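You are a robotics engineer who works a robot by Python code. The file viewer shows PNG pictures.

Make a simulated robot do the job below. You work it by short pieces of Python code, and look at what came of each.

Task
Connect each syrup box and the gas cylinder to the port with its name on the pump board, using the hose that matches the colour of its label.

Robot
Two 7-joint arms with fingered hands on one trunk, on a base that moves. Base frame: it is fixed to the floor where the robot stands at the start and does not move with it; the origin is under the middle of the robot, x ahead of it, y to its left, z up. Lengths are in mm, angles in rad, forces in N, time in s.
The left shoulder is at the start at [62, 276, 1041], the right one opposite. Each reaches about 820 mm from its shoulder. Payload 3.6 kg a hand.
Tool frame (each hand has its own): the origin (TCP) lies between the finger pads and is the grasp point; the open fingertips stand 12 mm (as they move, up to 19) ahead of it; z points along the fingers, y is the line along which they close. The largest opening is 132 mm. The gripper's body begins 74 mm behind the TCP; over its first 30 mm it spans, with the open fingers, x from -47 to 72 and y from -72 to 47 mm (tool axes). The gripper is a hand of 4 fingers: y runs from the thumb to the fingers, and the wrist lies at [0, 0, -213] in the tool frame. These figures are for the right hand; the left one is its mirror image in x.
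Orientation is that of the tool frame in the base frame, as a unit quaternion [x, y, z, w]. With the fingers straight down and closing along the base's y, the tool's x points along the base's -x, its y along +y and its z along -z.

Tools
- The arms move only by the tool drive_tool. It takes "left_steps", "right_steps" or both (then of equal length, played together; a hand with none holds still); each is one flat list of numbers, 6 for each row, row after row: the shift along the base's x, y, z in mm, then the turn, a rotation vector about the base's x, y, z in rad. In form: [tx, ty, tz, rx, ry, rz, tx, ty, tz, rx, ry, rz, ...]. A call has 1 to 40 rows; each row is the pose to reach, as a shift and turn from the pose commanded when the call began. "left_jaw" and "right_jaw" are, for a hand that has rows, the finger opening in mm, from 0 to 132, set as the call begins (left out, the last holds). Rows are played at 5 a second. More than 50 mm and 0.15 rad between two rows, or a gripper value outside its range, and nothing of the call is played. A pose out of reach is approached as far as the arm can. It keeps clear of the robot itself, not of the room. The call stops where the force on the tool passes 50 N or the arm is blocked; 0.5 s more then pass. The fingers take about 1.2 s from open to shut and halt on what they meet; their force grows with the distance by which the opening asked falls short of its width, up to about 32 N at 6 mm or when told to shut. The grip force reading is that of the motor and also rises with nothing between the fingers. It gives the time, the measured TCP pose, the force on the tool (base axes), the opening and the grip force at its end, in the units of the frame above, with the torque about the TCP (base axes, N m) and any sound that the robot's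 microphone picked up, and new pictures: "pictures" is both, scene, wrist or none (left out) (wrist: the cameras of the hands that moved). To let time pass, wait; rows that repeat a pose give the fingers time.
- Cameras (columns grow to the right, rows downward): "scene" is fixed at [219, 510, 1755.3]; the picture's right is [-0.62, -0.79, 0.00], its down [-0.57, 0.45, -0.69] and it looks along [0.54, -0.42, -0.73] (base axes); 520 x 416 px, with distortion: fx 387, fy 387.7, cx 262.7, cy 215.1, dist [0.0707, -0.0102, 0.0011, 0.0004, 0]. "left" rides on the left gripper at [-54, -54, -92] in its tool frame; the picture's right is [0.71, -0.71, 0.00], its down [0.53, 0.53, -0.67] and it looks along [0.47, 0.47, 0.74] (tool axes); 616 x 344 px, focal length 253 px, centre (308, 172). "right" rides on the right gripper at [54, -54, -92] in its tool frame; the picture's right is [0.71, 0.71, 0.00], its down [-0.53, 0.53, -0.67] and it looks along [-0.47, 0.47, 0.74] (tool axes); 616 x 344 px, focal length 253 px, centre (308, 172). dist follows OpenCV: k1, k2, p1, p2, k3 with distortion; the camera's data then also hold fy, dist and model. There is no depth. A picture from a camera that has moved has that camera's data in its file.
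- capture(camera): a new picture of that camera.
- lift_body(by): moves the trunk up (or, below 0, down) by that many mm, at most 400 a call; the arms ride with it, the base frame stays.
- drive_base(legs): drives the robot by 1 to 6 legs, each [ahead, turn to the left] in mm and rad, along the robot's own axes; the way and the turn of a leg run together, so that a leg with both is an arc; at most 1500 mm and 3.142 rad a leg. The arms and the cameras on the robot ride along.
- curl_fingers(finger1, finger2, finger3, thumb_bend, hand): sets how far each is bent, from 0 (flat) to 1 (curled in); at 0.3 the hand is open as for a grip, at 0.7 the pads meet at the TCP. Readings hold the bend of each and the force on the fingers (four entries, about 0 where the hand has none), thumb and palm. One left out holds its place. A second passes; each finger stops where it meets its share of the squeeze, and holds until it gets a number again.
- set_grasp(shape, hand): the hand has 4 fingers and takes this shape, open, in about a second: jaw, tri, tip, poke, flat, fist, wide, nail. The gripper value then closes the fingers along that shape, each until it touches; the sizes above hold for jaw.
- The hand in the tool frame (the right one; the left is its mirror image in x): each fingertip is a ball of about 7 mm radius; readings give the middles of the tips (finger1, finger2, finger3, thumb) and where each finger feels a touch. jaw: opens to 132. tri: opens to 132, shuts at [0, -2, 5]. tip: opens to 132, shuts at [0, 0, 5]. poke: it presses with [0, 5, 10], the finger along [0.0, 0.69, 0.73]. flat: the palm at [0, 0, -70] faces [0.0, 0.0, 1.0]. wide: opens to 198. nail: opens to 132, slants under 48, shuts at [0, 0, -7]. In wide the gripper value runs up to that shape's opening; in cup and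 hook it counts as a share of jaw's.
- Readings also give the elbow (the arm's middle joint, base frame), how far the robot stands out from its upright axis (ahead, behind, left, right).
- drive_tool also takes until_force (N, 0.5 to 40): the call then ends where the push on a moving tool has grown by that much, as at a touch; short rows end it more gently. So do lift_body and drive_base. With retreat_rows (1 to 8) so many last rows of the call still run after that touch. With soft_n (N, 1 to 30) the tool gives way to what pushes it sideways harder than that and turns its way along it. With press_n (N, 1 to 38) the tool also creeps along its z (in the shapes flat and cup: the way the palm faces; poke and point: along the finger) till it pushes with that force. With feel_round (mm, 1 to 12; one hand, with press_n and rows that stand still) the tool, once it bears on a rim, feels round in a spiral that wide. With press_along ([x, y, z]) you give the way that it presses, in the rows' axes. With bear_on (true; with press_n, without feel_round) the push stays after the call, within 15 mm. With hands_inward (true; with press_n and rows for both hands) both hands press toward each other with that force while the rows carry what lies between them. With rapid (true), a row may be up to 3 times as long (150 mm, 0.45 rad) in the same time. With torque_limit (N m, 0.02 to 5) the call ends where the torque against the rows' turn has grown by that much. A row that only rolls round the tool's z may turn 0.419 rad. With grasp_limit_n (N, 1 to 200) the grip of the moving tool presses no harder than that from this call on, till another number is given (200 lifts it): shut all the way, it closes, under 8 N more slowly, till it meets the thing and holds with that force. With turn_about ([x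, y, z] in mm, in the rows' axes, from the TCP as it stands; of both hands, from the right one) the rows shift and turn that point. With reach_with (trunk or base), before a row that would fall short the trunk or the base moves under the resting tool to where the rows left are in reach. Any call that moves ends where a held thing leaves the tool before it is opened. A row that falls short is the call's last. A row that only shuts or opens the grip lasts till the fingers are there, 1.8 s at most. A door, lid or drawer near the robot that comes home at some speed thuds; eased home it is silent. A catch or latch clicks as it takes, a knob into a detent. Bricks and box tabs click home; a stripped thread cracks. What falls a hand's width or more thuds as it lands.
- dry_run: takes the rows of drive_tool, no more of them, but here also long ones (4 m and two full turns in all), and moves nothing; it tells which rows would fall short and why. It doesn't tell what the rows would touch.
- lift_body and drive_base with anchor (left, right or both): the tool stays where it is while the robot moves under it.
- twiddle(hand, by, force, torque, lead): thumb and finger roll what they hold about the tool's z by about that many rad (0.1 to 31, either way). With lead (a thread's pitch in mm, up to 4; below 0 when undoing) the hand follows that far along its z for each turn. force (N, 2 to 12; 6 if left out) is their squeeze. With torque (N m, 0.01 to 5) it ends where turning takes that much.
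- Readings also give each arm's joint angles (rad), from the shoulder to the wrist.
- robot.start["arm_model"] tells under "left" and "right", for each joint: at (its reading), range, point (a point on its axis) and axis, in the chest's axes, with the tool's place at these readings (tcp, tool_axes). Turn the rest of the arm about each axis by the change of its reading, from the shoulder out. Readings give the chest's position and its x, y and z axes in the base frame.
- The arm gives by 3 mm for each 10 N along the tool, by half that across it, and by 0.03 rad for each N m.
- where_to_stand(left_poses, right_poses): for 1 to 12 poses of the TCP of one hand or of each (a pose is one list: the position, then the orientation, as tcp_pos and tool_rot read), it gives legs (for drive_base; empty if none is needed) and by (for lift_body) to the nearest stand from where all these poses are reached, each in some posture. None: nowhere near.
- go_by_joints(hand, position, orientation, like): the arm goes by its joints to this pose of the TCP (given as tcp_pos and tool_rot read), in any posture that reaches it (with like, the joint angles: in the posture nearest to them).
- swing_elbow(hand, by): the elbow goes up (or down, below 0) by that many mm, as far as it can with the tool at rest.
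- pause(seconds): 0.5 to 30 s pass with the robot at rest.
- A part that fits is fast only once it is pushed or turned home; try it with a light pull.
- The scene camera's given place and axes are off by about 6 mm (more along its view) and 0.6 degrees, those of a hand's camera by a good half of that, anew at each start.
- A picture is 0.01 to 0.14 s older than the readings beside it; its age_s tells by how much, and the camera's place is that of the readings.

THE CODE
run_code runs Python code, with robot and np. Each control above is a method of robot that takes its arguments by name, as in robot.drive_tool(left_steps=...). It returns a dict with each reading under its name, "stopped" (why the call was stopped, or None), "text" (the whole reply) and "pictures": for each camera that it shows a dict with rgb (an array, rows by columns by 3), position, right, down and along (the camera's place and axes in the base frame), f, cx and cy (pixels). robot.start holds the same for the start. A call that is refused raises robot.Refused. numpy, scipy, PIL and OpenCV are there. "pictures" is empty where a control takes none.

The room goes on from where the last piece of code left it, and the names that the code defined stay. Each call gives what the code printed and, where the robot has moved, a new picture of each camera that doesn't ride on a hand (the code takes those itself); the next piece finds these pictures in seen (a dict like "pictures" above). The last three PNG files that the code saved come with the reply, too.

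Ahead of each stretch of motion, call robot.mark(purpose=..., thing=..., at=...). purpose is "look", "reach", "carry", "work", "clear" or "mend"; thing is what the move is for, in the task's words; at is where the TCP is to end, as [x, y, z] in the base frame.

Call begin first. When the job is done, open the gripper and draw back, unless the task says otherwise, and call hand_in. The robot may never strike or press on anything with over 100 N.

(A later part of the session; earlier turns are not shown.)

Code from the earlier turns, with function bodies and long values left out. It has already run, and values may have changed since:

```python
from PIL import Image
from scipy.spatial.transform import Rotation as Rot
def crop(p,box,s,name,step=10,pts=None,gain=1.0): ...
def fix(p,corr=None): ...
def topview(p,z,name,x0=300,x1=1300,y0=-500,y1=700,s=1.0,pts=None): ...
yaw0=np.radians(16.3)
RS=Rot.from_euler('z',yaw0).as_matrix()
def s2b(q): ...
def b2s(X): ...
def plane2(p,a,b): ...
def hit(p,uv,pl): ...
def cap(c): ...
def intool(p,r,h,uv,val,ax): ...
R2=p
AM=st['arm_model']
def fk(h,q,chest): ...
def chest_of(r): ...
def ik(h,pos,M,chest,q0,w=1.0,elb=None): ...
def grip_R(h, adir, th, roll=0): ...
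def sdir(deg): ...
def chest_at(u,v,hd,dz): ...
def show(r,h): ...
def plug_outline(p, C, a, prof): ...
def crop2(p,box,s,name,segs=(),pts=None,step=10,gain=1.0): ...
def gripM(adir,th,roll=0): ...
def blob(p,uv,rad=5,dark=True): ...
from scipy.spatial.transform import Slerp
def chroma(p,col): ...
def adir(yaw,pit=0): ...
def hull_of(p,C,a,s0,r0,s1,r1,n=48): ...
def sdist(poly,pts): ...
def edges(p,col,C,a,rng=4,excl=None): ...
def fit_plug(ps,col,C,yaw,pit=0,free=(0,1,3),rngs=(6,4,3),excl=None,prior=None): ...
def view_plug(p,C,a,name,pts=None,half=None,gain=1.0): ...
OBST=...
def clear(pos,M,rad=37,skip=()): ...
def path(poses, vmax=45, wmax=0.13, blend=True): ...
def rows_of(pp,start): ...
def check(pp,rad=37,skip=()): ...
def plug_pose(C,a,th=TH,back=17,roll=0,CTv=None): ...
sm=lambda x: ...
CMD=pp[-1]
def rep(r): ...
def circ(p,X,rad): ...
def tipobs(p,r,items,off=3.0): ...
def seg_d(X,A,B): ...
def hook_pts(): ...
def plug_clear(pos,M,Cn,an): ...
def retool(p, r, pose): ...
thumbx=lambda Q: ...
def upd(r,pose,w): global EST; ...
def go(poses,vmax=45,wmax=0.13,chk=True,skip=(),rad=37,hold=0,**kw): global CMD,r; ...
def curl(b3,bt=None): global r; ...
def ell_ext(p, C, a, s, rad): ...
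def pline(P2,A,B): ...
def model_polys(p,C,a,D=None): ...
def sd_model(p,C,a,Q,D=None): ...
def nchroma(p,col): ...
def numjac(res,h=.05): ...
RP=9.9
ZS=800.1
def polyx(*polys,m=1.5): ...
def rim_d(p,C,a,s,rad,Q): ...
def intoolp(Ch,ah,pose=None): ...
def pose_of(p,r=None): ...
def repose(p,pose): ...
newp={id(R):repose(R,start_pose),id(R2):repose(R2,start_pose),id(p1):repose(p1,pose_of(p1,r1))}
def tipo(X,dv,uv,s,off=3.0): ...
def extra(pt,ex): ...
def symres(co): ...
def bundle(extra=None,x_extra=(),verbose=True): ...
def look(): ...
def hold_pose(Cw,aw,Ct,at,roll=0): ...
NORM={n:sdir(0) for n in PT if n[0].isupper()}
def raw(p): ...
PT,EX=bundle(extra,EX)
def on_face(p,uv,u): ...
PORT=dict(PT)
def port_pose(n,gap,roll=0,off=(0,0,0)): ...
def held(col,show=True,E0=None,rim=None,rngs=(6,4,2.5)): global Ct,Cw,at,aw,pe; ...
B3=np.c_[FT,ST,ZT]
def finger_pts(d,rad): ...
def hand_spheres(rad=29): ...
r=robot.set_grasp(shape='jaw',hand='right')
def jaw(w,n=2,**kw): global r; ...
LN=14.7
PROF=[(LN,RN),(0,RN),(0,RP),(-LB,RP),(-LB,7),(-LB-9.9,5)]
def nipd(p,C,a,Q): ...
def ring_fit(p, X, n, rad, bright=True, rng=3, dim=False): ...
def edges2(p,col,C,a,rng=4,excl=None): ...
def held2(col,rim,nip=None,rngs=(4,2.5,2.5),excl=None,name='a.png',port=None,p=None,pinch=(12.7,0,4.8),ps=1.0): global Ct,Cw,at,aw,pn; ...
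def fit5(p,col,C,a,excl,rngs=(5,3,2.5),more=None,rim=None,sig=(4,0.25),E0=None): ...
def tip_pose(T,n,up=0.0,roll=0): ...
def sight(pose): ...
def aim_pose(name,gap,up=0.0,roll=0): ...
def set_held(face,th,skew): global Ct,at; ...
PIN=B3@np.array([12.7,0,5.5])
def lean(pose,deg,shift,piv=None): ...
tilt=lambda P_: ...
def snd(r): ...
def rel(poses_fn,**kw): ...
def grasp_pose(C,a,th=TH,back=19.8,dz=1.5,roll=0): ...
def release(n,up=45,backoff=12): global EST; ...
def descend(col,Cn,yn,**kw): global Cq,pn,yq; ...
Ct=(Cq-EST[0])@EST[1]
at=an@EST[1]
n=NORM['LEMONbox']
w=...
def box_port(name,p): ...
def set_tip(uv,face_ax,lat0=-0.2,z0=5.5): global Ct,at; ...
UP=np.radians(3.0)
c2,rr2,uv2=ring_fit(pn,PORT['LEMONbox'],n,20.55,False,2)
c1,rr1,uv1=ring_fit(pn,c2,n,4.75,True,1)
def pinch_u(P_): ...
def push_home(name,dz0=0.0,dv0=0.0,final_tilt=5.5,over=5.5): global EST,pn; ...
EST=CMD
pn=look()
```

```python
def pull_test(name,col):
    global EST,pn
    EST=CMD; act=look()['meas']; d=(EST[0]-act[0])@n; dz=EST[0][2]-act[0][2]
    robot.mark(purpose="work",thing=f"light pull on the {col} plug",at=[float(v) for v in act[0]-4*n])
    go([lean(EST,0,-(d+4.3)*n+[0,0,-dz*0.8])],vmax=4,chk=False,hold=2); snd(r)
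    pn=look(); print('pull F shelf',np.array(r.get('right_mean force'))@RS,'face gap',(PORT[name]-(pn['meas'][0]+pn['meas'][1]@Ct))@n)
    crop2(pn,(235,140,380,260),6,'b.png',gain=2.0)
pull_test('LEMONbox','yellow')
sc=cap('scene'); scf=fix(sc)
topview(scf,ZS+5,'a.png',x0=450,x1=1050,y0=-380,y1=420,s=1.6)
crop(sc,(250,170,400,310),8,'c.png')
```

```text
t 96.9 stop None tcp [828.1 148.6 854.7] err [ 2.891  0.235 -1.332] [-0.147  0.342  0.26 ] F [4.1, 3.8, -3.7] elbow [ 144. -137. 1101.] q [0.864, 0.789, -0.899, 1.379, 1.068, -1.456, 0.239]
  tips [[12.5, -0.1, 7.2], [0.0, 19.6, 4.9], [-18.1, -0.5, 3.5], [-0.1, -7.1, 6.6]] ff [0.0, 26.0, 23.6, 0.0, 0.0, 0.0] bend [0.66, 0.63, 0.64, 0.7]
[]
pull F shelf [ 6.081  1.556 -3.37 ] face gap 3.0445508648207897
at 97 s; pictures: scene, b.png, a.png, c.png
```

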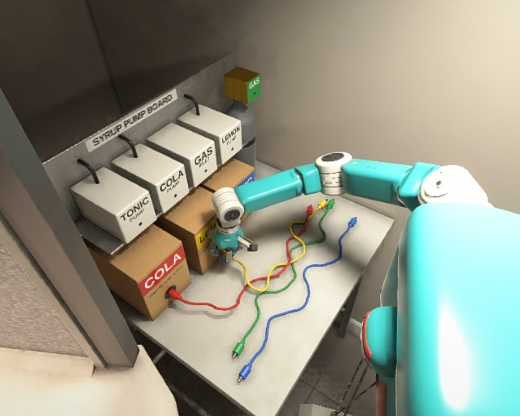

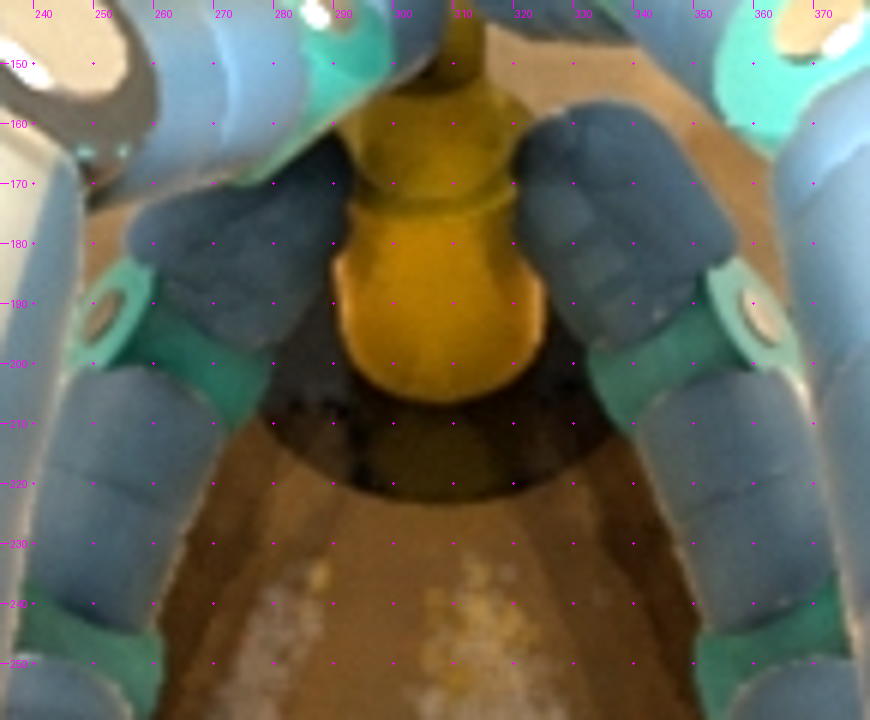

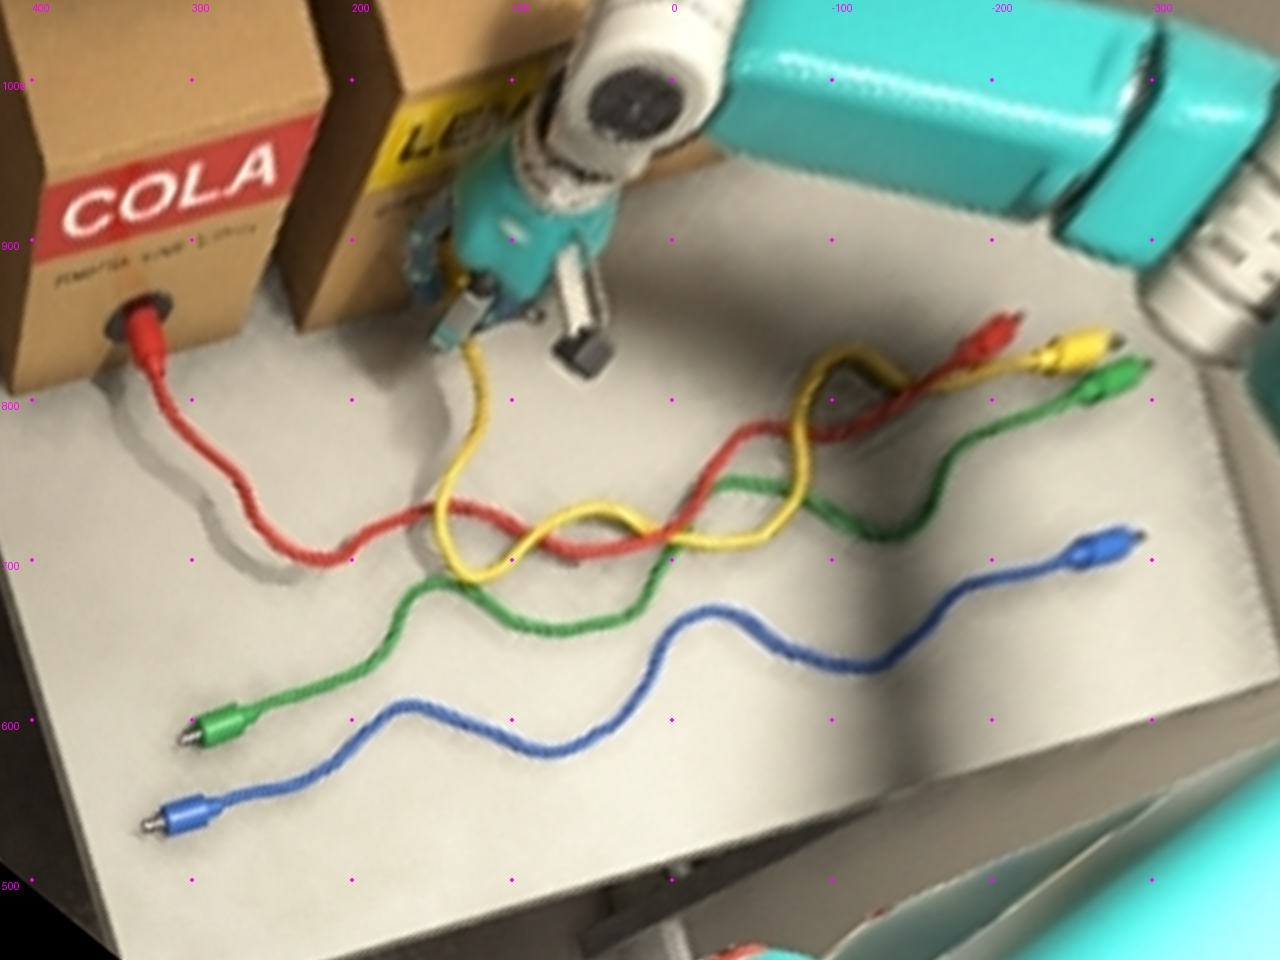

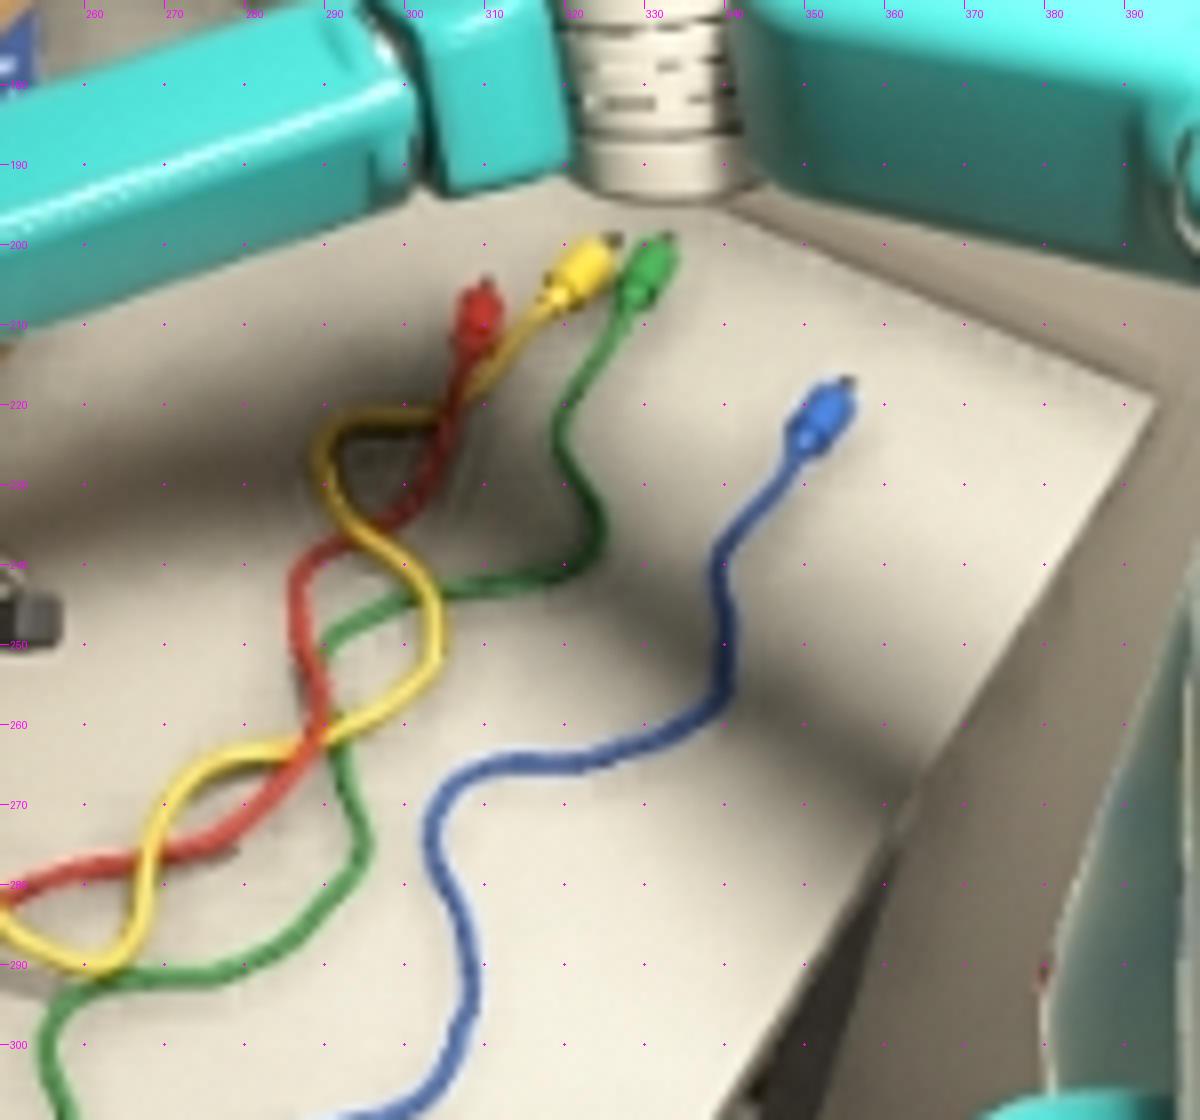

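```python
def track(q,poses,chest,W=None):
    q=np.array(q,float); out=[]; rg=np.array(AM['right']['range']); W=np.ones(7) if W is None else W
    for pos,M in poses:
        for it in range(4):
            a,B,pts=fk('right',q,chest); e=np.r_[pos-a,Rot.from_matrix(M@B.T).as_rotvec()*300]
            J=np.zeros((6,7))
            for i in range(7):
                d=q.copy();d[i]+=1e-4;a2,B2,_=fk('right',d,chest);J[:,i]=np.r_[a2-a,Rot.from_matrix(B2@B.T).as_rotvec()*300]/1e-4
            Jw=J*W; q=np.clip(q+W*(Jw.T@np.linalg.solve(Jw@Jw.T+25*np.eye(6),e)),rg[:,0],rg[:,1])
        out.append((q.copy(),b2s(fk('right',q,chest)[2][3])))
    return out
ch=chest_of(r)
qa=[1.037,0.414,-1.201,1.281,1.143,-1.335,-1.103]; A=fk('right',qa,ch)[:2]
o=track(qa,path([A]+w,26,.12),ch); print('pred',o[-1],'actual [0.831,0.826,-0.883,1.501,1.152,-1.536,0.314] [137,-151,1102]')
y0=np.radians(-72.5); Cb,ywb,_,E=fit_plug([scf],'blue',np.r_[(PT['p_blueR']+12.4*adir(y0))[:2],ZS+RP],y0,rngs=(2,2,2))
R2f=fix(newp[id(R2)]); Cb,ywb,_,E=fit_plug([R2f],'blue',Cb,y0,rngs=(3,2,2)); print(b2s(Cb),np.degrees(ywb-yaw0))
G=grasp_pose(Cb,adir(ywb)); pre=(G[0]+[0,0,45],G[1])
A=(EST[0]-18*n+[0,0,45],EST[1]); sl=Slerp([0,1],Rot.from_matrix([A[1],pre[1]]))
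pp=path([EST,A,(s2b([220,-80,915]),sl(.5).as_matrix()),pre,G],30,.13)
for k,(q,e) in enumerate(track(r['right_joint angles'],pp,ch)):
    if k%2==0 or k==len(pp)-1: print(k,b2s(pp[k][0]).round(),q,e.round())
```

```text
pred (array([ 0.829,  0.82 , -0.881,  1.498,  1.148, -1.541,  0.313]), array([ 137.371, -151.867, 1097.779])) actual [0.831,0.826,-0.883,1.501,1.152,-1.536,0.314] [137,-151,1102]
fit blue [ 708.954 -276.843  810.   ] yaw -73.5 pit 0.0 bias -0.51 n [67] rms 0.13
fit blue [ 710.538 -276.255  810.   ] yaw -72.4 pit 0.0 bias -0.58 n [67] rms 0.14
[ 109.644 -289.672  810.   ] -88.74819903646467
0 [333.  86. 872.] [ 0.863  0.819 -0.887  1.455  1.077 -1.492  0.28 ] [ 143. -147. 1105.]
2 [310.  66. 901.] [ 0.828  0.915 -0.839  1.633  1.111 -1.565  0.425] [ 136. -176. 1116.]
4 [281.  20. 906.] [ 0.711  1.044 -0.769  1.806  1.132 -1.585  0.66 ] [ 112. -221. 1120.]
6 [252. -27. 910.] [ 0.576  1.179 -0.687  1.948  1.165 -1.572  0.872] [  84. -264. 1133.]
8 [223. -74. 913.] [ 0.417  1.324 -0.596  2.058  1.21  -1.514  1.064] [  50. -302. 1155.]
10 [ 194. -120.  902.] [ 0.217  1.465 -0.516  2.124  1.235 -1.387  1.224] [  15. -331. 1184.]
12 [ 165. -165.  888.] [-0.013  1.611 -0.447  2.152  1.257 -1.201  1.373] [ -14. -348. 1222.]
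14 [ 136. -210.  874.] [-0.257  1.772 -0.406  2.146  1.29  -0.954  1.523] [ -28. -350. 1269.]
16 [ 112. -248.  853.] [-0.406  1.845 -0.438  2.101  1.29  -0.762  1.661] [ -31. -347. 1288.]
18 [ 109. -253.  816.] [-0.367  1.675 -0.471  2.027  1.18  -0.836  1.632] [ -46. -360. 1239.]
at 97 s; pictures: none, as the robot has not moved
```

```python
def swing(q,by,chest):
    a,B,pts=fk('right',q,chest); z0=pts[3][2]; q=np.array(q,float)
    for s in np.linspace(0,1,8)[1:]:
        q,e,pts=ik('right',a,B,chest,q,w=0.3,elb=lambda P_:[0.3*(P_[3][2]-z0-by*s)])
    return q
def wallgap(q,chest):
    pts=b2s(fk('right',q,chest)[2]); return min(pts[3][1]-72,pts[4][1]-55,pts[5][1]-62,pts[2][1]-60)+380
qA=track(r['right_joint angles'],path([EST,A],30,.13),ch)[-1][0]
mid=(s2b([220,-80,915]),sl(.5).as_matrix())
for by in (-60,-90,-120):
    q=swing(qA,by,ch); print('swing',by,q,b2s(fk('right',q,ch)[2][3]).round())
    pp=path([A,mid,pre,G],30,.13); o=track(q,pp,ch)
    for k in (4,8,12,len(pp)-3,len(pp)-1): print('  ',k,o[k][0],o[k][1].round(),round(wallgap(o[k][0],ch)))
q6=track(qA,path([A,mid],30,.13),ch)[-1][0]; print('mid',q6,wallgap(q6,ch))
for by in (-120,-160,-200):
    q=swing(q6,by,ch); print('swing at mid',by,q,b2s(fk('right',q,ch)[2][3]).round())
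    pp=path([mid,pre,G],30,.13); o=track(q,pp,ch)
    for k in (3,len(pp)-3,len(pp)-1): print('  ',k,o[k][0],o[k][1].round(),round(wallgap(o[k][0],ch)))
```

```text
swing -60 [ 0.711  0.67  -0.515  1.547  0.845 -1.777  0.181] [ 119. -132. 1056.]
   4 [ 0.402  0.825 -0.283  1.906  0.874 -1.911  0.617] [  60. -216. 1037.] 92
   8 [ 0.079  0.903 -0.016  2.095  0.905 -1.941  0.899] [ -15. -275. 1032.] 33
   12 [-0.273  0.875  0.247  2.145  0.878 -1.86   1.046] [-107. -308. 1031.] 0
   15 [-0.454  0.795  0.385  2.095  0.835 -1.776  1.106] [-165. -310. 1030.] -2
   17 [-0.463  0.757  0.327  2.021  0.771 -1.681  1.064] [-173. -303. 1022.] 5
swing -90 [ 0.649  0.53  -0.327  1.543  0.656 -1.889  0.056] [ 103. -106. 1026.]
   4 [ 0.365  0.651 -0.126  1.904  0.694 -2.007  0.47 ] [  45. -182. 1001.] 126
   8 [ 0.081  0.812  0.044  2.095  0.829 -2.007  0.83 ] [ -19. -258. 1012.] 50
   12 [-0.242  0.774  0.298  2.147  0.801 -1.944  0.967] [-110. -289. 1008.] 19
   15 [-0.41   0.696  0.437  2.098  0.759 -1.858  1.024] [-167. -290. 1006.] 18
   17 [-0.426  0.661  0.385  2.023  0.699 -1.755  0.982] [-176. -282. 1000.] 26
swing -120 [ 0.608  0.329 -0.094  1.541  0.367 -1.997 -0.151] [ 80. -62. 997.]
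   4 [ 0.358  0.515 -0.013  1.907  0.53  -2.007  0.332] [  36. -151.  979.] 157
   8 [ 0.082  0.791  0.058  2.095  0.81  -2.007  0.813] [ -20. -254. 1007.] 54
   12 [-0.238  0.761  0.304  2.147  0.79  -1.954  0.957] [-111. -286. 1005.] 22
   15 [-0.404  0.684  0.443  2.099  0.749 -1.868  1.013] [-167. -287. 1004.] 21
   17 [-0.421  0.649  0.393  2.023  0.69  -1.764  0.972] [-176. -280.  997.] 28
mid [ 0.397  1.346 -0.581  2.071  1.221 -1.506  1.086] 1.9414661654508905
swing at mid -120 [ 0.189  0.918 -0.108  2.058  0.931 -1.935  0.854] [  13. -264. 1040.]
   3 [-0.125  0.93   0.113  2.136  0.913 -1.875  1.013] [ -64. -303. 1038.] 5
   8 [-0.468  0.824  0.369  2.093  0.856 -1.747  1.128] [-165. -316. 1037.] -8
   10 [-0.473  0.787  0.31   2.02   0.792 -1.658  1.088] [-172. -309. 1028.] -1
swing at mid -160 [ 0.176  0.831 -0.045  2.059  0.854 -1.997  0.788] [   6. -250. 1020.]
   3 [-0.109  0.828  0.169  2.137  0.836 -1.96   0.938] [ -69. -284. 1014.] 24
   8 [-0.423  0.721  0.422  2.096  0.779 -1.834  1.044] [-167. -295. 1012.] 13
   10 [-0.436  0.686  0.37   2.023  0.719 -1.736  1.005] [-175. -288. 1006.] 20
swing at mid -200 [ 0.164  0.809 -0.028  2.06   0.83  -1.997  0.766] [   2. -247. 1014.]
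   3 [-0.106  0.811  0.179  2.138  0.822 -1.974  0.924] [ -69. -281. 1010.] 27
   8 [-0.415  0.704  0.432  2.096  0.765 -1.848  1.029] [-167. -291. 1008.] 17
   10 [-0.43   0.669  0.38   2.023  0.706 -1.749  0.99 ] [-176. -284. 1002.] 24
at 97 s; pictures: none, as the robot has not moved
```

```python
import inspect, types
own=[k for k,v in globals().items() if isinstance(v,types.FunctionType) and v.__globals__ is globals()]
i0=own.index('plug_outline'); i1=own.index('held2'); print(own[i0:i1])
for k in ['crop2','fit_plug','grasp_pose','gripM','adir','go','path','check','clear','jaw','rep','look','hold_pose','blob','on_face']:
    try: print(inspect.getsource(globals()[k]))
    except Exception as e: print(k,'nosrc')
print(OBST); print(PIN,B3,PROF); print({k:b2s(v).round(1) for k,v in PORT.items()}); print({k:b2s(v).round(1) for k,v in PT.items()}); print(AM['right']['range']); print(r['text'])
```

```text
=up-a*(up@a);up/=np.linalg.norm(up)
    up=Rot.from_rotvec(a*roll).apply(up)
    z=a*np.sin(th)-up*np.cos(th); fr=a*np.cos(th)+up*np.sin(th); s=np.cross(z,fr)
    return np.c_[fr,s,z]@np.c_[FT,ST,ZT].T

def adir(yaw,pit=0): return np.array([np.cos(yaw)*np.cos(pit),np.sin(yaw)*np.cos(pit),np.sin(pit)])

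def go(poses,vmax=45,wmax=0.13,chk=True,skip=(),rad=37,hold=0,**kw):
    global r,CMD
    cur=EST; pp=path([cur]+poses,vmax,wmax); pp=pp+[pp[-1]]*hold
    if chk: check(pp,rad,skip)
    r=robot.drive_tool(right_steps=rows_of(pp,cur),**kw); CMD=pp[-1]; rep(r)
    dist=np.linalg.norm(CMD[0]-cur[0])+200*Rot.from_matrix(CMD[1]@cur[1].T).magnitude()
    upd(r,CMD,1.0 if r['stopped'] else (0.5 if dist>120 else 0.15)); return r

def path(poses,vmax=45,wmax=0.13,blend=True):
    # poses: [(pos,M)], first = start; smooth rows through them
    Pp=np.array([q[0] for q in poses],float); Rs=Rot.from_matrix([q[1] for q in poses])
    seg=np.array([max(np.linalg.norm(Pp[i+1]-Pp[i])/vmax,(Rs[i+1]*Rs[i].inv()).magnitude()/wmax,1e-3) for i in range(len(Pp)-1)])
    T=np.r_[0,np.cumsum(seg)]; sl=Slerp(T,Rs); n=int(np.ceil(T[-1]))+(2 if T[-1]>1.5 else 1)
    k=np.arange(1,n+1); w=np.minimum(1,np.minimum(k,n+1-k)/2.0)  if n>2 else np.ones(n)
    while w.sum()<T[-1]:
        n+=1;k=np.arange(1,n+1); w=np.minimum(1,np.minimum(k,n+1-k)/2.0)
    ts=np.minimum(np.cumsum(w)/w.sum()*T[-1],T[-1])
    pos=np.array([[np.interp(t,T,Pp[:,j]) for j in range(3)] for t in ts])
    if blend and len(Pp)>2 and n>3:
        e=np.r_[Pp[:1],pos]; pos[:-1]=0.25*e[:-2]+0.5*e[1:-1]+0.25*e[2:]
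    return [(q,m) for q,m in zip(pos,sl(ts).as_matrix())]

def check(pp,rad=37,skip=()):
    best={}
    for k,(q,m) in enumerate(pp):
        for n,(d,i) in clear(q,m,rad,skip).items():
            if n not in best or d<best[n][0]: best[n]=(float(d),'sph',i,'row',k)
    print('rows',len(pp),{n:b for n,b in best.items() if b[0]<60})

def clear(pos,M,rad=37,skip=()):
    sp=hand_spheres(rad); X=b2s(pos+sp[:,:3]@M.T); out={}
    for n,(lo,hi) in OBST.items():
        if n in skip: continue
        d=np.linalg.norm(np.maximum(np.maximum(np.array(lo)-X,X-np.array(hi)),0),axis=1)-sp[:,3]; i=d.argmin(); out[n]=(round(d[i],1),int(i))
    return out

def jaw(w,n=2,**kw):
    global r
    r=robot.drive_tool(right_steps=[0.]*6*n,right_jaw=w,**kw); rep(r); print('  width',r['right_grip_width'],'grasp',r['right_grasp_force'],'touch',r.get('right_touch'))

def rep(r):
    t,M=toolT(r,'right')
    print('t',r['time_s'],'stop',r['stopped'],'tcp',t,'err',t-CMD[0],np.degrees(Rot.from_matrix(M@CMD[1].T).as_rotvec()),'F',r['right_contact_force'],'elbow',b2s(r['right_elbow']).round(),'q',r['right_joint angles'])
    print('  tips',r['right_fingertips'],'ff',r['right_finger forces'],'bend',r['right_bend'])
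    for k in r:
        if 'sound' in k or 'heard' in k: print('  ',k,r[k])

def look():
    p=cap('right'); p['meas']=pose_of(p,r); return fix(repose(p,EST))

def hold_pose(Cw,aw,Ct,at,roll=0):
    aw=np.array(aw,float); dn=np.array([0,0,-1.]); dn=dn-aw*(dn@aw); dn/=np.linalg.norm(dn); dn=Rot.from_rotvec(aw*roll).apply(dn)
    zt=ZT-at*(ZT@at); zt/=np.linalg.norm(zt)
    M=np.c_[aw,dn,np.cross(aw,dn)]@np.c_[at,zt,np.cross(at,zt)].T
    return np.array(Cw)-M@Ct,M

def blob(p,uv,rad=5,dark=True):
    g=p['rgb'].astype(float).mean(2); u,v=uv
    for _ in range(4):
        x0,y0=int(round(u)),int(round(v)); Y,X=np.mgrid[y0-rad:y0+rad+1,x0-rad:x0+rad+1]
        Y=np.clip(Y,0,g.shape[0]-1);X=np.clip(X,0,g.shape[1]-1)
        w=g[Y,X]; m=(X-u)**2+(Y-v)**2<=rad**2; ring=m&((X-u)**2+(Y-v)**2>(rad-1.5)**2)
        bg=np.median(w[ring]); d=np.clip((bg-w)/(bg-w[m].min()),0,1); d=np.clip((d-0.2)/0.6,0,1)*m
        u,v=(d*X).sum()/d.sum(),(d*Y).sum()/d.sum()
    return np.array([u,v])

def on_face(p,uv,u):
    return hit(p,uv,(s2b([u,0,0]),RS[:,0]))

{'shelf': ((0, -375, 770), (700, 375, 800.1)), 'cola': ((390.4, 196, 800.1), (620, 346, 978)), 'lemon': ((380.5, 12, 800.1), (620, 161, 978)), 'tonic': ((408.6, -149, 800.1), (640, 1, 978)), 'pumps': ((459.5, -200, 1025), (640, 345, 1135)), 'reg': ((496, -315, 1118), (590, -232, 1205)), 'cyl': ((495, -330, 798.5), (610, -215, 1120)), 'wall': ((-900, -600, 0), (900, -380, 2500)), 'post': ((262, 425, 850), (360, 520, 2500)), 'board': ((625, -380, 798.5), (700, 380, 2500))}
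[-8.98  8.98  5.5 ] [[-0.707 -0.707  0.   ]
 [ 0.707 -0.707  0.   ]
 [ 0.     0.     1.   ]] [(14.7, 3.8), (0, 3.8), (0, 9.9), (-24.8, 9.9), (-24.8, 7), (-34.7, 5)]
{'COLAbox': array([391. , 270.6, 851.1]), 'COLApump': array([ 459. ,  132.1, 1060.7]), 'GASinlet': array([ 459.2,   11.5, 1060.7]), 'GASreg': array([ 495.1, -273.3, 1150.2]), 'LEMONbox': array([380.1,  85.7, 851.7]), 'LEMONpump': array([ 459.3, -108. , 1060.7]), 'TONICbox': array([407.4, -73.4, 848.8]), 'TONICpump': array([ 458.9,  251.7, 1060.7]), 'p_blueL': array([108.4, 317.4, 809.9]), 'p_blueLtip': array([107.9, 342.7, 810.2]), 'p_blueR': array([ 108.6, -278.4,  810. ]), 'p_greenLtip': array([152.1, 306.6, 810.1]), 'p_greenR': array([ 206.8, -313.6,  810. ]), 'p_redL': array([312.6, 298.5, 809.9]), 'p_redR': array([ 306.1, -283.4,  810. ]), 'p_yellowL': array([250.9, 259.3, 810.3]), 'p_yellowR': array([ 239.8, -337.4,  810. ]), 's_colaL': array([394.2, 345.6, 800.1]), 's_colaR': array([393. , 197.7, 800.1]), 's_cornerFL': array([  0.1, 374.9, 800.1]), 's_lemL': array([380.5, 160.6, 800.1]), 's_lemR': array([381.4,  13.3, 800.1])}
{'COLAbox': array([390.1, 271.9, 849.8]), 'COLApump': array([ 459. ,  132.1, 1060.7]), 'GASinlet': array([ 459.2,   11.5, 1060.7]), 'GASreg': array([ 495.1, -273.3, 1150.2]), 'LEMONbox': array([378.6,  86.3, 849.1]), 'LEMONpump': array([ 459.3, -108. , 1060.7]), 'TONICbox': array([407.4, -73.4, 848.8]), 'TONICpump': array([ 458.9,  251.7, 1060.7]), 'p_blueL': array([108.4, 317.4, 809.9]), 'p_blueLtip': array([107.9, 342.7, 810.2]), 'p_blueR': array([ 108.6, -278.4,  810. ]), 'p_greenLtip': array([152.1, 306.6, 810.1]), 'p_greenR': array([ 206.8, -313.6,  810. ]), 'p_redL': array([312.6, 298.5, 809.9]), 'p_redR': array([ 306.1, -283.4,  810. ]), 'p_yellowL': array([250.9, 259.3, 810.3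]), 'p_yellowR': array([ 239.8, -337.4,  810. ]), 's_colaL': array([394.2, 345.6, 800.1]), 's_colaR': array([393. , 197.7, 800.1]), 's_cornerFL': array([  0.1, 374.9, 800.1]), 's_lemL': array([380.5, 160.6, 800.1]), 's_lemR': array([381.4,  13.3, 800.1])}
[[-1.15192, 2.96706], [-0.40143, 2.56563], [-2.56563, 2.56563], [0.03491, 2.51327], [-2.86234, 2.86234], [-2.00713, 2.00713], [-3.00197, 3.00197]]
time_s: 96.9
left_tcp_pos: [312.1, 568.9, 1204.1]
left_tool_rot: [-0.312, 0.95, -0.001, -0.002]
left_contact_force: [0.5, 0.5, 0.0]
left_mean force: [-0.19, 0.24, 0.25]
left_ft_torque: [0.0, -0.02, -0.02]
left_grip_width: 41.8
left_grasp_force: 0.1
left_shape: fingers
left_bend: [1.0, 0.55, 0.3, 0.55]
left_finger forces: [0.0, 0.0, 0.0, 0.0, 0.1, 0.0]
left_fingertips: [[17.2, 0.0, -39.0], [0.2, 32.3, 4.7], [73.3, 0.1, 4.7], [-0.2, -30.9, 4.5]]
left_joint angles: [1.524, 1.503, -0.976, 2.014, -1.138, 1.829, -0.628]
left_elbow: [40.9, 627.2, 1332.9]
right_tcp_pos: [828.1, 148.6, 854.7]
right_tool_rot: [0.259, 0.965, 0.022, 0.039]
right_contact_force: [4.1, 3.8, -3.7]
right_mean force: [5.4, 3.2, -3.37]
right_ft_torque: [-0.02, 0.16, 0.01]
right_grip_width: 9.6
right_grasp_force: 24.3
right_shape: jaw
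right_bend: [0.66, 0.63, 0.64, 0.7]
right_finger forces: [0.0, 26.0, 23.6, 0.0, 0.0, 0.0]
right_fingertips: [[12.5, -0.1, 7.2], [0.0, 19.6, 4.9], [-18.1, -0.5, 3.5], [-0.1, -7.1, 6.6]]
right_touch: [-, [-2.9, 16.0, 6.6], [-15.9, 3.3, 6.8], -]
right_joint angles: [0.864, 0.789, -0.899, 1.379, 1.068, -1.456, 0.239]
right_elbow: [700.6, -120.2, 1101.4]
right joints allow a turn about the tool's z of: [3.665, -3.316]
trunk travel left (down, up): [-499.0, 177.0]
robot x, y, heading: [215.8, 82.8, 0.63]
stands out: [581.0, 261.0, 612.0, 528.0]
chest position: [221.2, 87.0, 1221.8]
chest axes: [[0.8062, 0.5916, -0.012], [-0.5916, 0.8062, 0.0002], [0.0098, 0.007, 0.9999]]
at 97 s; pictures: none, as the robot has not moved
```

```python
print(own[i0:i1])
sc=cap('scene'); scf=fix(sc)
Image.fromarray(sc['rgb']).resize((1300,1040),Image.BICUBIC).save('a.png')
```

```text
['plug_outline', 'crop2', 'gripM', 'blob', 'chroma', 'adir', 'hull_of', 'sdist', 'edges', 'fit_plug', 'view_plug', 'finger_pts', 'hand_spheres', 'clear', 'path', 'rows_of', 'check', 'plug_pose', 'sm', 'rep', 'circ', 'tipobs', 'go', 'seg_d', 'hook_pts', 'plug_clear', 'retool', 'thumbx', 'upd', 'look', 'curl', 'ell_ext', 'pline', 'model_polys', 'sd_model', 'nchroma', 'edges2', 'numjac', 'res', 'polyx', 'rim_d', 'fit5', 'intoolp', 'pose_of', 'repose', 'tipo', '_b', 'symres', 'hold_pose', 'port_pose', 'raw', 'on_face', 'held', 'grasp_pose', 'jaw', 'fingx', 'nipd']
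at 97 s; pictures: a.png
```

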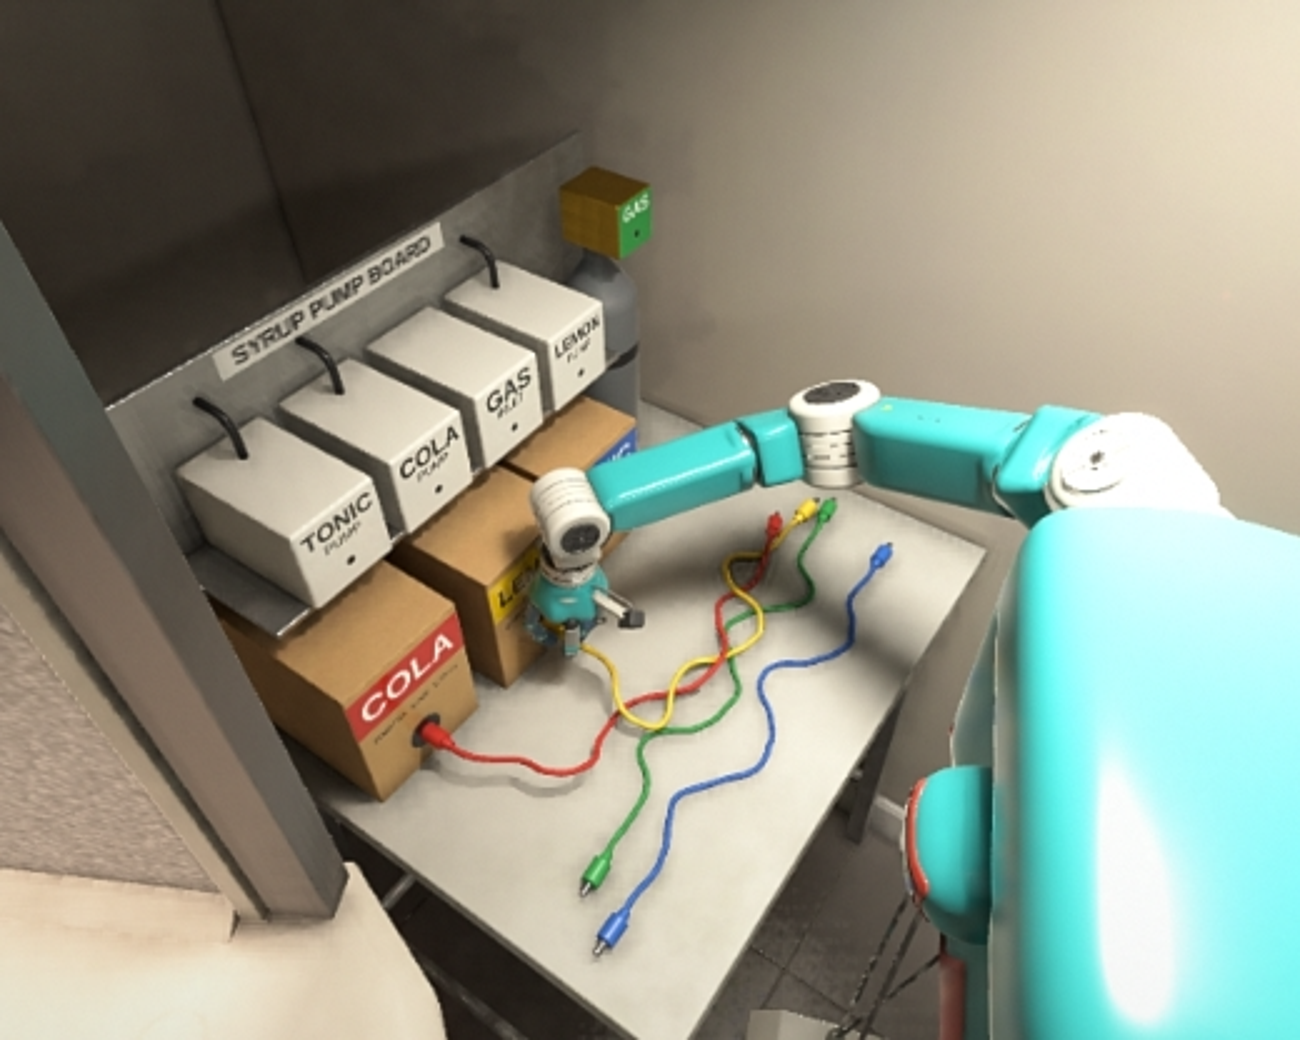

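```python
def arm_spheres(q,chest):
    P_=b2s(fk('right',q,chest)[2]); S=[]
    for t in (0.3,0.6): S.append(np.r_[P_[1]+t*(P_[3]-P_[1]),58])
    S.append(np.r_[P_[3],72])
    for t in (0.3,0.55,0.8): S.append(np.r_[P_[3]+t*(P_[5]-P_[3]),52])
    S.append(np.r_[P_[5],62]); return np.array(S)
def arm_clear(q,chest):
    S=arm_spheres(q,chest); out={}
    for n_,(lo,hi) in OBST.items():
        d=np.linalg.norm(np.maximum(np.maximum(np.array(lo)-S[:,:3],S[:,:3]-np.array(hi)),0),axis=1)-S[:,3]; out[n_]=(round(float(d.min())),int(d.argmin()))
    return out
RG=np.array(AM['right']['range'])
def sim(q,start,poses,chest,vmax=45,wmax=.13,quiet=False):
    pp=path([start]+poses,vmax,wmax); tr=track(q,pp,chest); best={}; jm=np.full(7,9.); err=0
    for k,((qq,e),P_) in enumerate(zip(tr,pp)):
        for n_,(d,i) in arm_clear(qq,chest).items():
            if n_ not in best or d<best[n_][0]: best[n_]=(d,i,k)
        jm=np.minimum(jm,np.minimum(qq-RG[:,0],RG[:,1]-qq)); a_,B_,_=fk('right',qq,chest); err=max(err,np.linalg.norm(a_-P_[0])+300*Rot.from_matrix(B_@P_[1].T).magnitude())
    if not quiet: print('  rows',len(pp),{k:v for k,v in best.items() if v[0]<50},'jmargin',jm.round(2),'err %.1f'%err,'q end',tr[-1][0].round(2),'elbow',tr[-1][1].round())
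    return tr[-1][0]
ch=chest_of(r); q0=np.array(r['right_joint angles'])
n=NORM['LEMONbox']; A=(CMD[0]-18*n+[0,0,45],CMD[1])
print('A',b2s(A[0]),'mid',b2s(mid[0]),'pre',b2s(pre[0]),'G',b2s(G[0]))
qA=sim(q0,CMD,[A],ch)
nt=NORM['TONICbox']; TP=tip_pose(PORT['TONICbox']-30*nt+[0,0,8],nt,UP); TE=tip_pose(PORT['TONICbox']+22*nt,nt,UP)
for by in (0,-90,-120,-160,100,160):
    print('swing',by); qs=swing(qA,by,ch) if by else qA; print('  elbow',b2s(fk('right',qs,ch)[2][3]).round(),qs.round(2))
    qg=sim(qs,A,[mid,pre,G],ch); qt=sim(qg,G,[pre,TP,TE],ch)
```

```text
A [320.883  85.603 901.032] mid [220. -80. 915.] pre [ 108.837 -252.709  860.565] G [ 108.837 -252.709  815.565]
  rows 3 {} jmargin [2.01 1.21 1.67 0.95 1.75 0.45 2.67] err 0.0 q end [ 0.87  0.86 -0.86  1.56  1.11 -1.56  0.33] elbow [ 144. -157. 1116.]
swing 0
  elbow [ 144. -157. 1116.] [ 0.87  0.86 -0.86  1.56  1.11 -1.56  0.33]
  rows 15 {'wall': (-52, 2, 14)} jmargin [0.76 0.73 1.72 0.36 1.57 0.42 1.35] err 0.0 q end [-0.37  1.67 -0.47  2.03  1.18 -0.84  1.63] elbow [ -46. -360. 1239.]
  rows 16 {'tonic': (29, 6, 15), 'pumps': (16, 6, 15), 'wall': (-46, 2, 0)} jmargin [0.75 0.74 1.81 0.42 1.54 0.56 1.36] err 0.0 q end [ 0.76  0.97 -0.75  1.13  1.23 -1.44 -0.21] elbow [ 124. -198. 1115.]
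swing -90
  elbow [ 103. -106. 1026.] [ 0.65  0.53 -0.33  1.55  0.66 -1.89  0.06]
  rows 15 {'wall': (17, 2, 11)} jmargin [0.73 0.95 2.15 0.37 2.04 0.   1.99] err 23.3 q end [-0.43  0.66  0.39  2.02  0.7  -1.76  0.98] elbow [-176. -282.  999.]
  rows 16 {'tonic': (29, 6, 15), 'pumps': (16, 6, 15), 'wall': (14, 2, 2)} jmargin [0.73 1.08 2.14 0.42 1.95 0.14 2.  ] err 0.0 q end [ 0.64  0.78 -0.33  1.12  0.88 -1.64 -0.32] elbow [ 110. -174. 1066.]
swing -120
  elbow [ 80. -62. 997.] [ 0.61  0.33 -0.1   1.54  0.37 -2.   -0.15]
  rows 15 {'wall': (21, 2, 11)} jmargin [0.73 0.75 2.14 0.37 2.06 0.   2.  ] err 69.7 q end [-0.42  0.64  0.4   2.02  0.68 -1.77  0.96] elbow [-176. -278.  996.]
  rows 16 {'tonic': (29, 6, 15), 'pumps': (16, 6, 15), 'wall': (17, 2, 3)} jmargin [0.74 1.06 2.13 0.42 1.96 0.12 2.02] err 0.0 q end [ 0.64  0.78 -0.32  1.12  0.87 -1.65 -0.33] elbow [ 109. -173. 1064.]
swing -160
  elbow [ 74. -54. 991.] [ 0.59  0.29 -0.05  1.55  0.31 -2.   -0.19]
  rows 15 {'wall': (23, 2, 11)} jmargin [0.74 0.71 2.13 0.37 2.07 0.   2.01] err 84.7 q end [-0.41  0.63  0.4   2.02  0.68 -1.78  0.96] elbow [-176. -276.  994.]
  rows 16 {'tonic': (29, 6, 15), 'pumps': (16, 6, 15), 'wall': (19, 2, 2)} jmargin [0.75 1.06 2.13 0.42 1.96 0.12 2.02] err 0.0 q end [ 0.64  0.77 -0.31  1.12  0.87 -1.65 -0.33] elbow [ 109. -172. 1064.]
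swing 100
  elbow [ 170. -151. 1216.] [ 1.27  1.   -1.51  1.57  1.44 -1.18  0.45]
  rows 15 {'wall': (-29, 2, 12)} jmargin [1.71 0.68 0.81 0.33 1.43 0.83 1.22] err 0.0 q end [ 0.74  1.8  -1.76  2.06  1.14 -0.61  1.78] elbow [   3. -335. 1279.]
  rows 16 {'tonic': (29, 6, 15), 'pumps': (16, 6, 15), 'wall': (-29, 2, 0)} jmargin [1.85 0.68 0.82 0.39 1.15 0.9  1.27] err 0.0 q end [ 1.12  1.1  -1.52  1.14  1.71 -1.1  -0.17] elbow [ 150. -192. 1194.]
swing 160
  elbow [ 177. -119. 1276.] [ 1.56  0.97 -1.95  1.57  1.67 -0.91  0.46]
  rows 15 {'wall': (-24, 2, 12)} jmargin [1.36 0.69 0.19 0.34 1.22 1.1  1.14] err 0.0 q end [ 1.28  1.75 -2.37  2.04  1.1  -0.52  1.86] elbow [  24. -321. 1291.]
  rows 16 {'tonic': (29, 6, 15), 'pumps': (16, 6, 15), 'wall': (-24, 2, 1)} jmargin [1.47 0.7  0.19 0.4  0.85 1.09 1.24] err 0.0 q end [ 1.35  1.07 -1.97  1.14  2.02 -0.92 -0.23] elbow [ 164. -167. 1232.]
at 97 s; pictures: none, as the robot has not moved
```

```python
def simj(qa,qb,chest,N=16,show_=True):
    best={}; tr=[]
    for k,s in enumerate(np.linspace(0,1,N)):
        qq=qa+(qb-qa)*s; a_,B_,_=fk('right',qq,chest); tr.append(b2s(a_))
        for src in (arm_clear(qq,chest),{'h_'+k_:v for k_,v in clear(a_,B_,40).items()}):
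            for n_,(d,i) in src.items():
                if n_ not in best or d<best[n_][0]: best[n_]=(float(d),i,k)
    print('  joint path',{k:v for k,v in best.items() if v[0]<60}); 
    if show_: print(np.array(tr)[::2].round())
def ik_elb(pose,chest,q0,zel):
    return ik('right',pose[0],pose[1],chest,q0,w=0.2,elb=lambda P_:[0.3*(P_[3][2]-zel)])[0]
H=(pre[0]+[0,0,30],pre[1])
for zel in (1040,1020,1000):
    qH=ik_elb(H,ch,np.array([-0.43,0.66,0.39,2.02,0.7,-1.76,0.98]),zel); print(zel,qH.round(2),b2s(fk('right',qH,ch)[2][3]).round())
    simj(qA,qH,ch,show_=zel==1020)
    qg=sim(qH,H,[G],ch); qt=sim(qg,G,[pre,TP,TE],ch)
    Gy=grasp_pose(s2b([225,-318,810]),sdir(-90)); Py=(Gy[0]+[0,0,45],Gy[1]); At=(TE[0]-40*nt+[0,0,45],TE[1])
    qy=sim(qt,TE,[At,Py,Gy],ch)
```

```text
1040 [-0.46  0.83  0.48  2.16  0.92 -1.87  1.12] [-162. -318. 1040.]
  joint path {'wall': (-10.0, 2, 15), 'h_shelf': (40.2, 20, 9), 'h_lemon': (14.7, 13, 0)}
  rows 4 {'wall': (-7, 2, 0)} jmargin [0.69 1.15 2.11 0.37 1.97 0.17 1.89] err 0.0 q end [-0.46  0.75  0.33  2.02  0.77 -1.69  1.06] elbow [-174. -301. 1020.]
  rows 16 {'tonic': (29, 6, 15), 'pumps': (16, 6, 15), 'wall': (-5, 2, 2)} jmargin [0.7  1.17 2.18 0.42 1.9  0.21 1.92] err 0.0 q end [ 0.65  0.81 -0.39  1.12  0.94 -1.61 -0.3 ] elbow [ 112. -178. 1072.]
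  rows 17 {'pumps': (33, 6, 0), 'wall': (2, 2, 14)} jmargin [1.04 1.26 2.21 0.84 1.86 0.25 2.  ] err 0.0 q end [-0.11  0.9   0.2   1.58  0.83 -1.63  0.98] elbow [ -62. -298. 1033.]
1020 [-0.42  0.75  0.52  2.16  0.86 -1.94  1.06] [-161. -302. 1020.]
  joint path {'wall': (6.0, 2, 15), 'h_shelf': (45.6, 20, 9), 'h_lemon': (14.7, 13, 0)}
[[ 321.   86.  901.]
 [ 295.   70.  887.]
 [ 273.   44.  876.]
 [ 253.    7.  869.]
 [ 231.  -40.  864.]
 [ 205.  -96.  863.]
 [ 172. -157.  868.]
 [ 132. -221.  880.]]
  rows 4 {'wall': (8, 2, 0)} jmargin [0.72 1.08 2.07 0.37 2.03 0.1  1.95] err 0.0 q end [-0.43  0.67  0.38  2.02  0.71 -1.75  0.99] elbow [-176. -285. 1003.]
  rows 16 {'tonic': (29, 6, 15), 'pumps': (16, 6, 15), 'wall': (10, 2, 2)} jmargin [0.73 1.1  2.15 0.42 1.94 0.15 1.99] err 0.0 q end [ 0.64  0.79 -0.34  1.12  0.89 -1.64 -0.32] elbow [ 110. -175. 1067.]
  rows 17 {'pumps': (33, 6, 0), 'wall': (14, 2, 13)} jmargin [1.06 1.23 2.25 0.84 1.91 0.21 2.05] err 0.0 q end [-0.09  0.84  0.26  1.58  0.76 -1.68  0.93] elbow [ -64. -287. 1019.]
1000 [-0.38  0.69  0.55  2.17  0.8  -2.    1.01] [-159. -288. 1005.]
  joint path {'wall': (20.0, 2, 15), 'h_shelf': (50.2, 20, 9), 'h_lemon': (14.7, 13, 0)}
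  rows 4 {'wall': (22, 2, 0)} jmargin [0.75 1.02 2.04 0.37 2.09 0.04 2.01] err 0.0 q end [-0.41  0.61  0.41  2.02  0.66 -1.79  0.94] elbow [-176. -272.  990.]
  rows 16 {'tonic': (29, 6, 15), 'pumps': (16, 6, 15), 'wall': (23, 2, 3)} jmargin [0.76 1.04 2.12 0.42 1.98 0.1  2.04] err 0.0 q end [ 0.64  0.77 -0.3   1.12  0.86 -1.66 -0.33] elbow [ 109. -171. 1063.]
  rows 17 {'pumps': (33, 6, 0), 'wall': (24, 2, 13)} jmargin [1.07 1.19 2.23 0.84 1.95 0.17 2.1 ] err 0.0 q end [-0.08  0.79  0.31  1.58  0.71 -1.72  0.89] elbow [ -64. -276. 1008.]
at 97 s; pictures: none, as the robot has not moved
```

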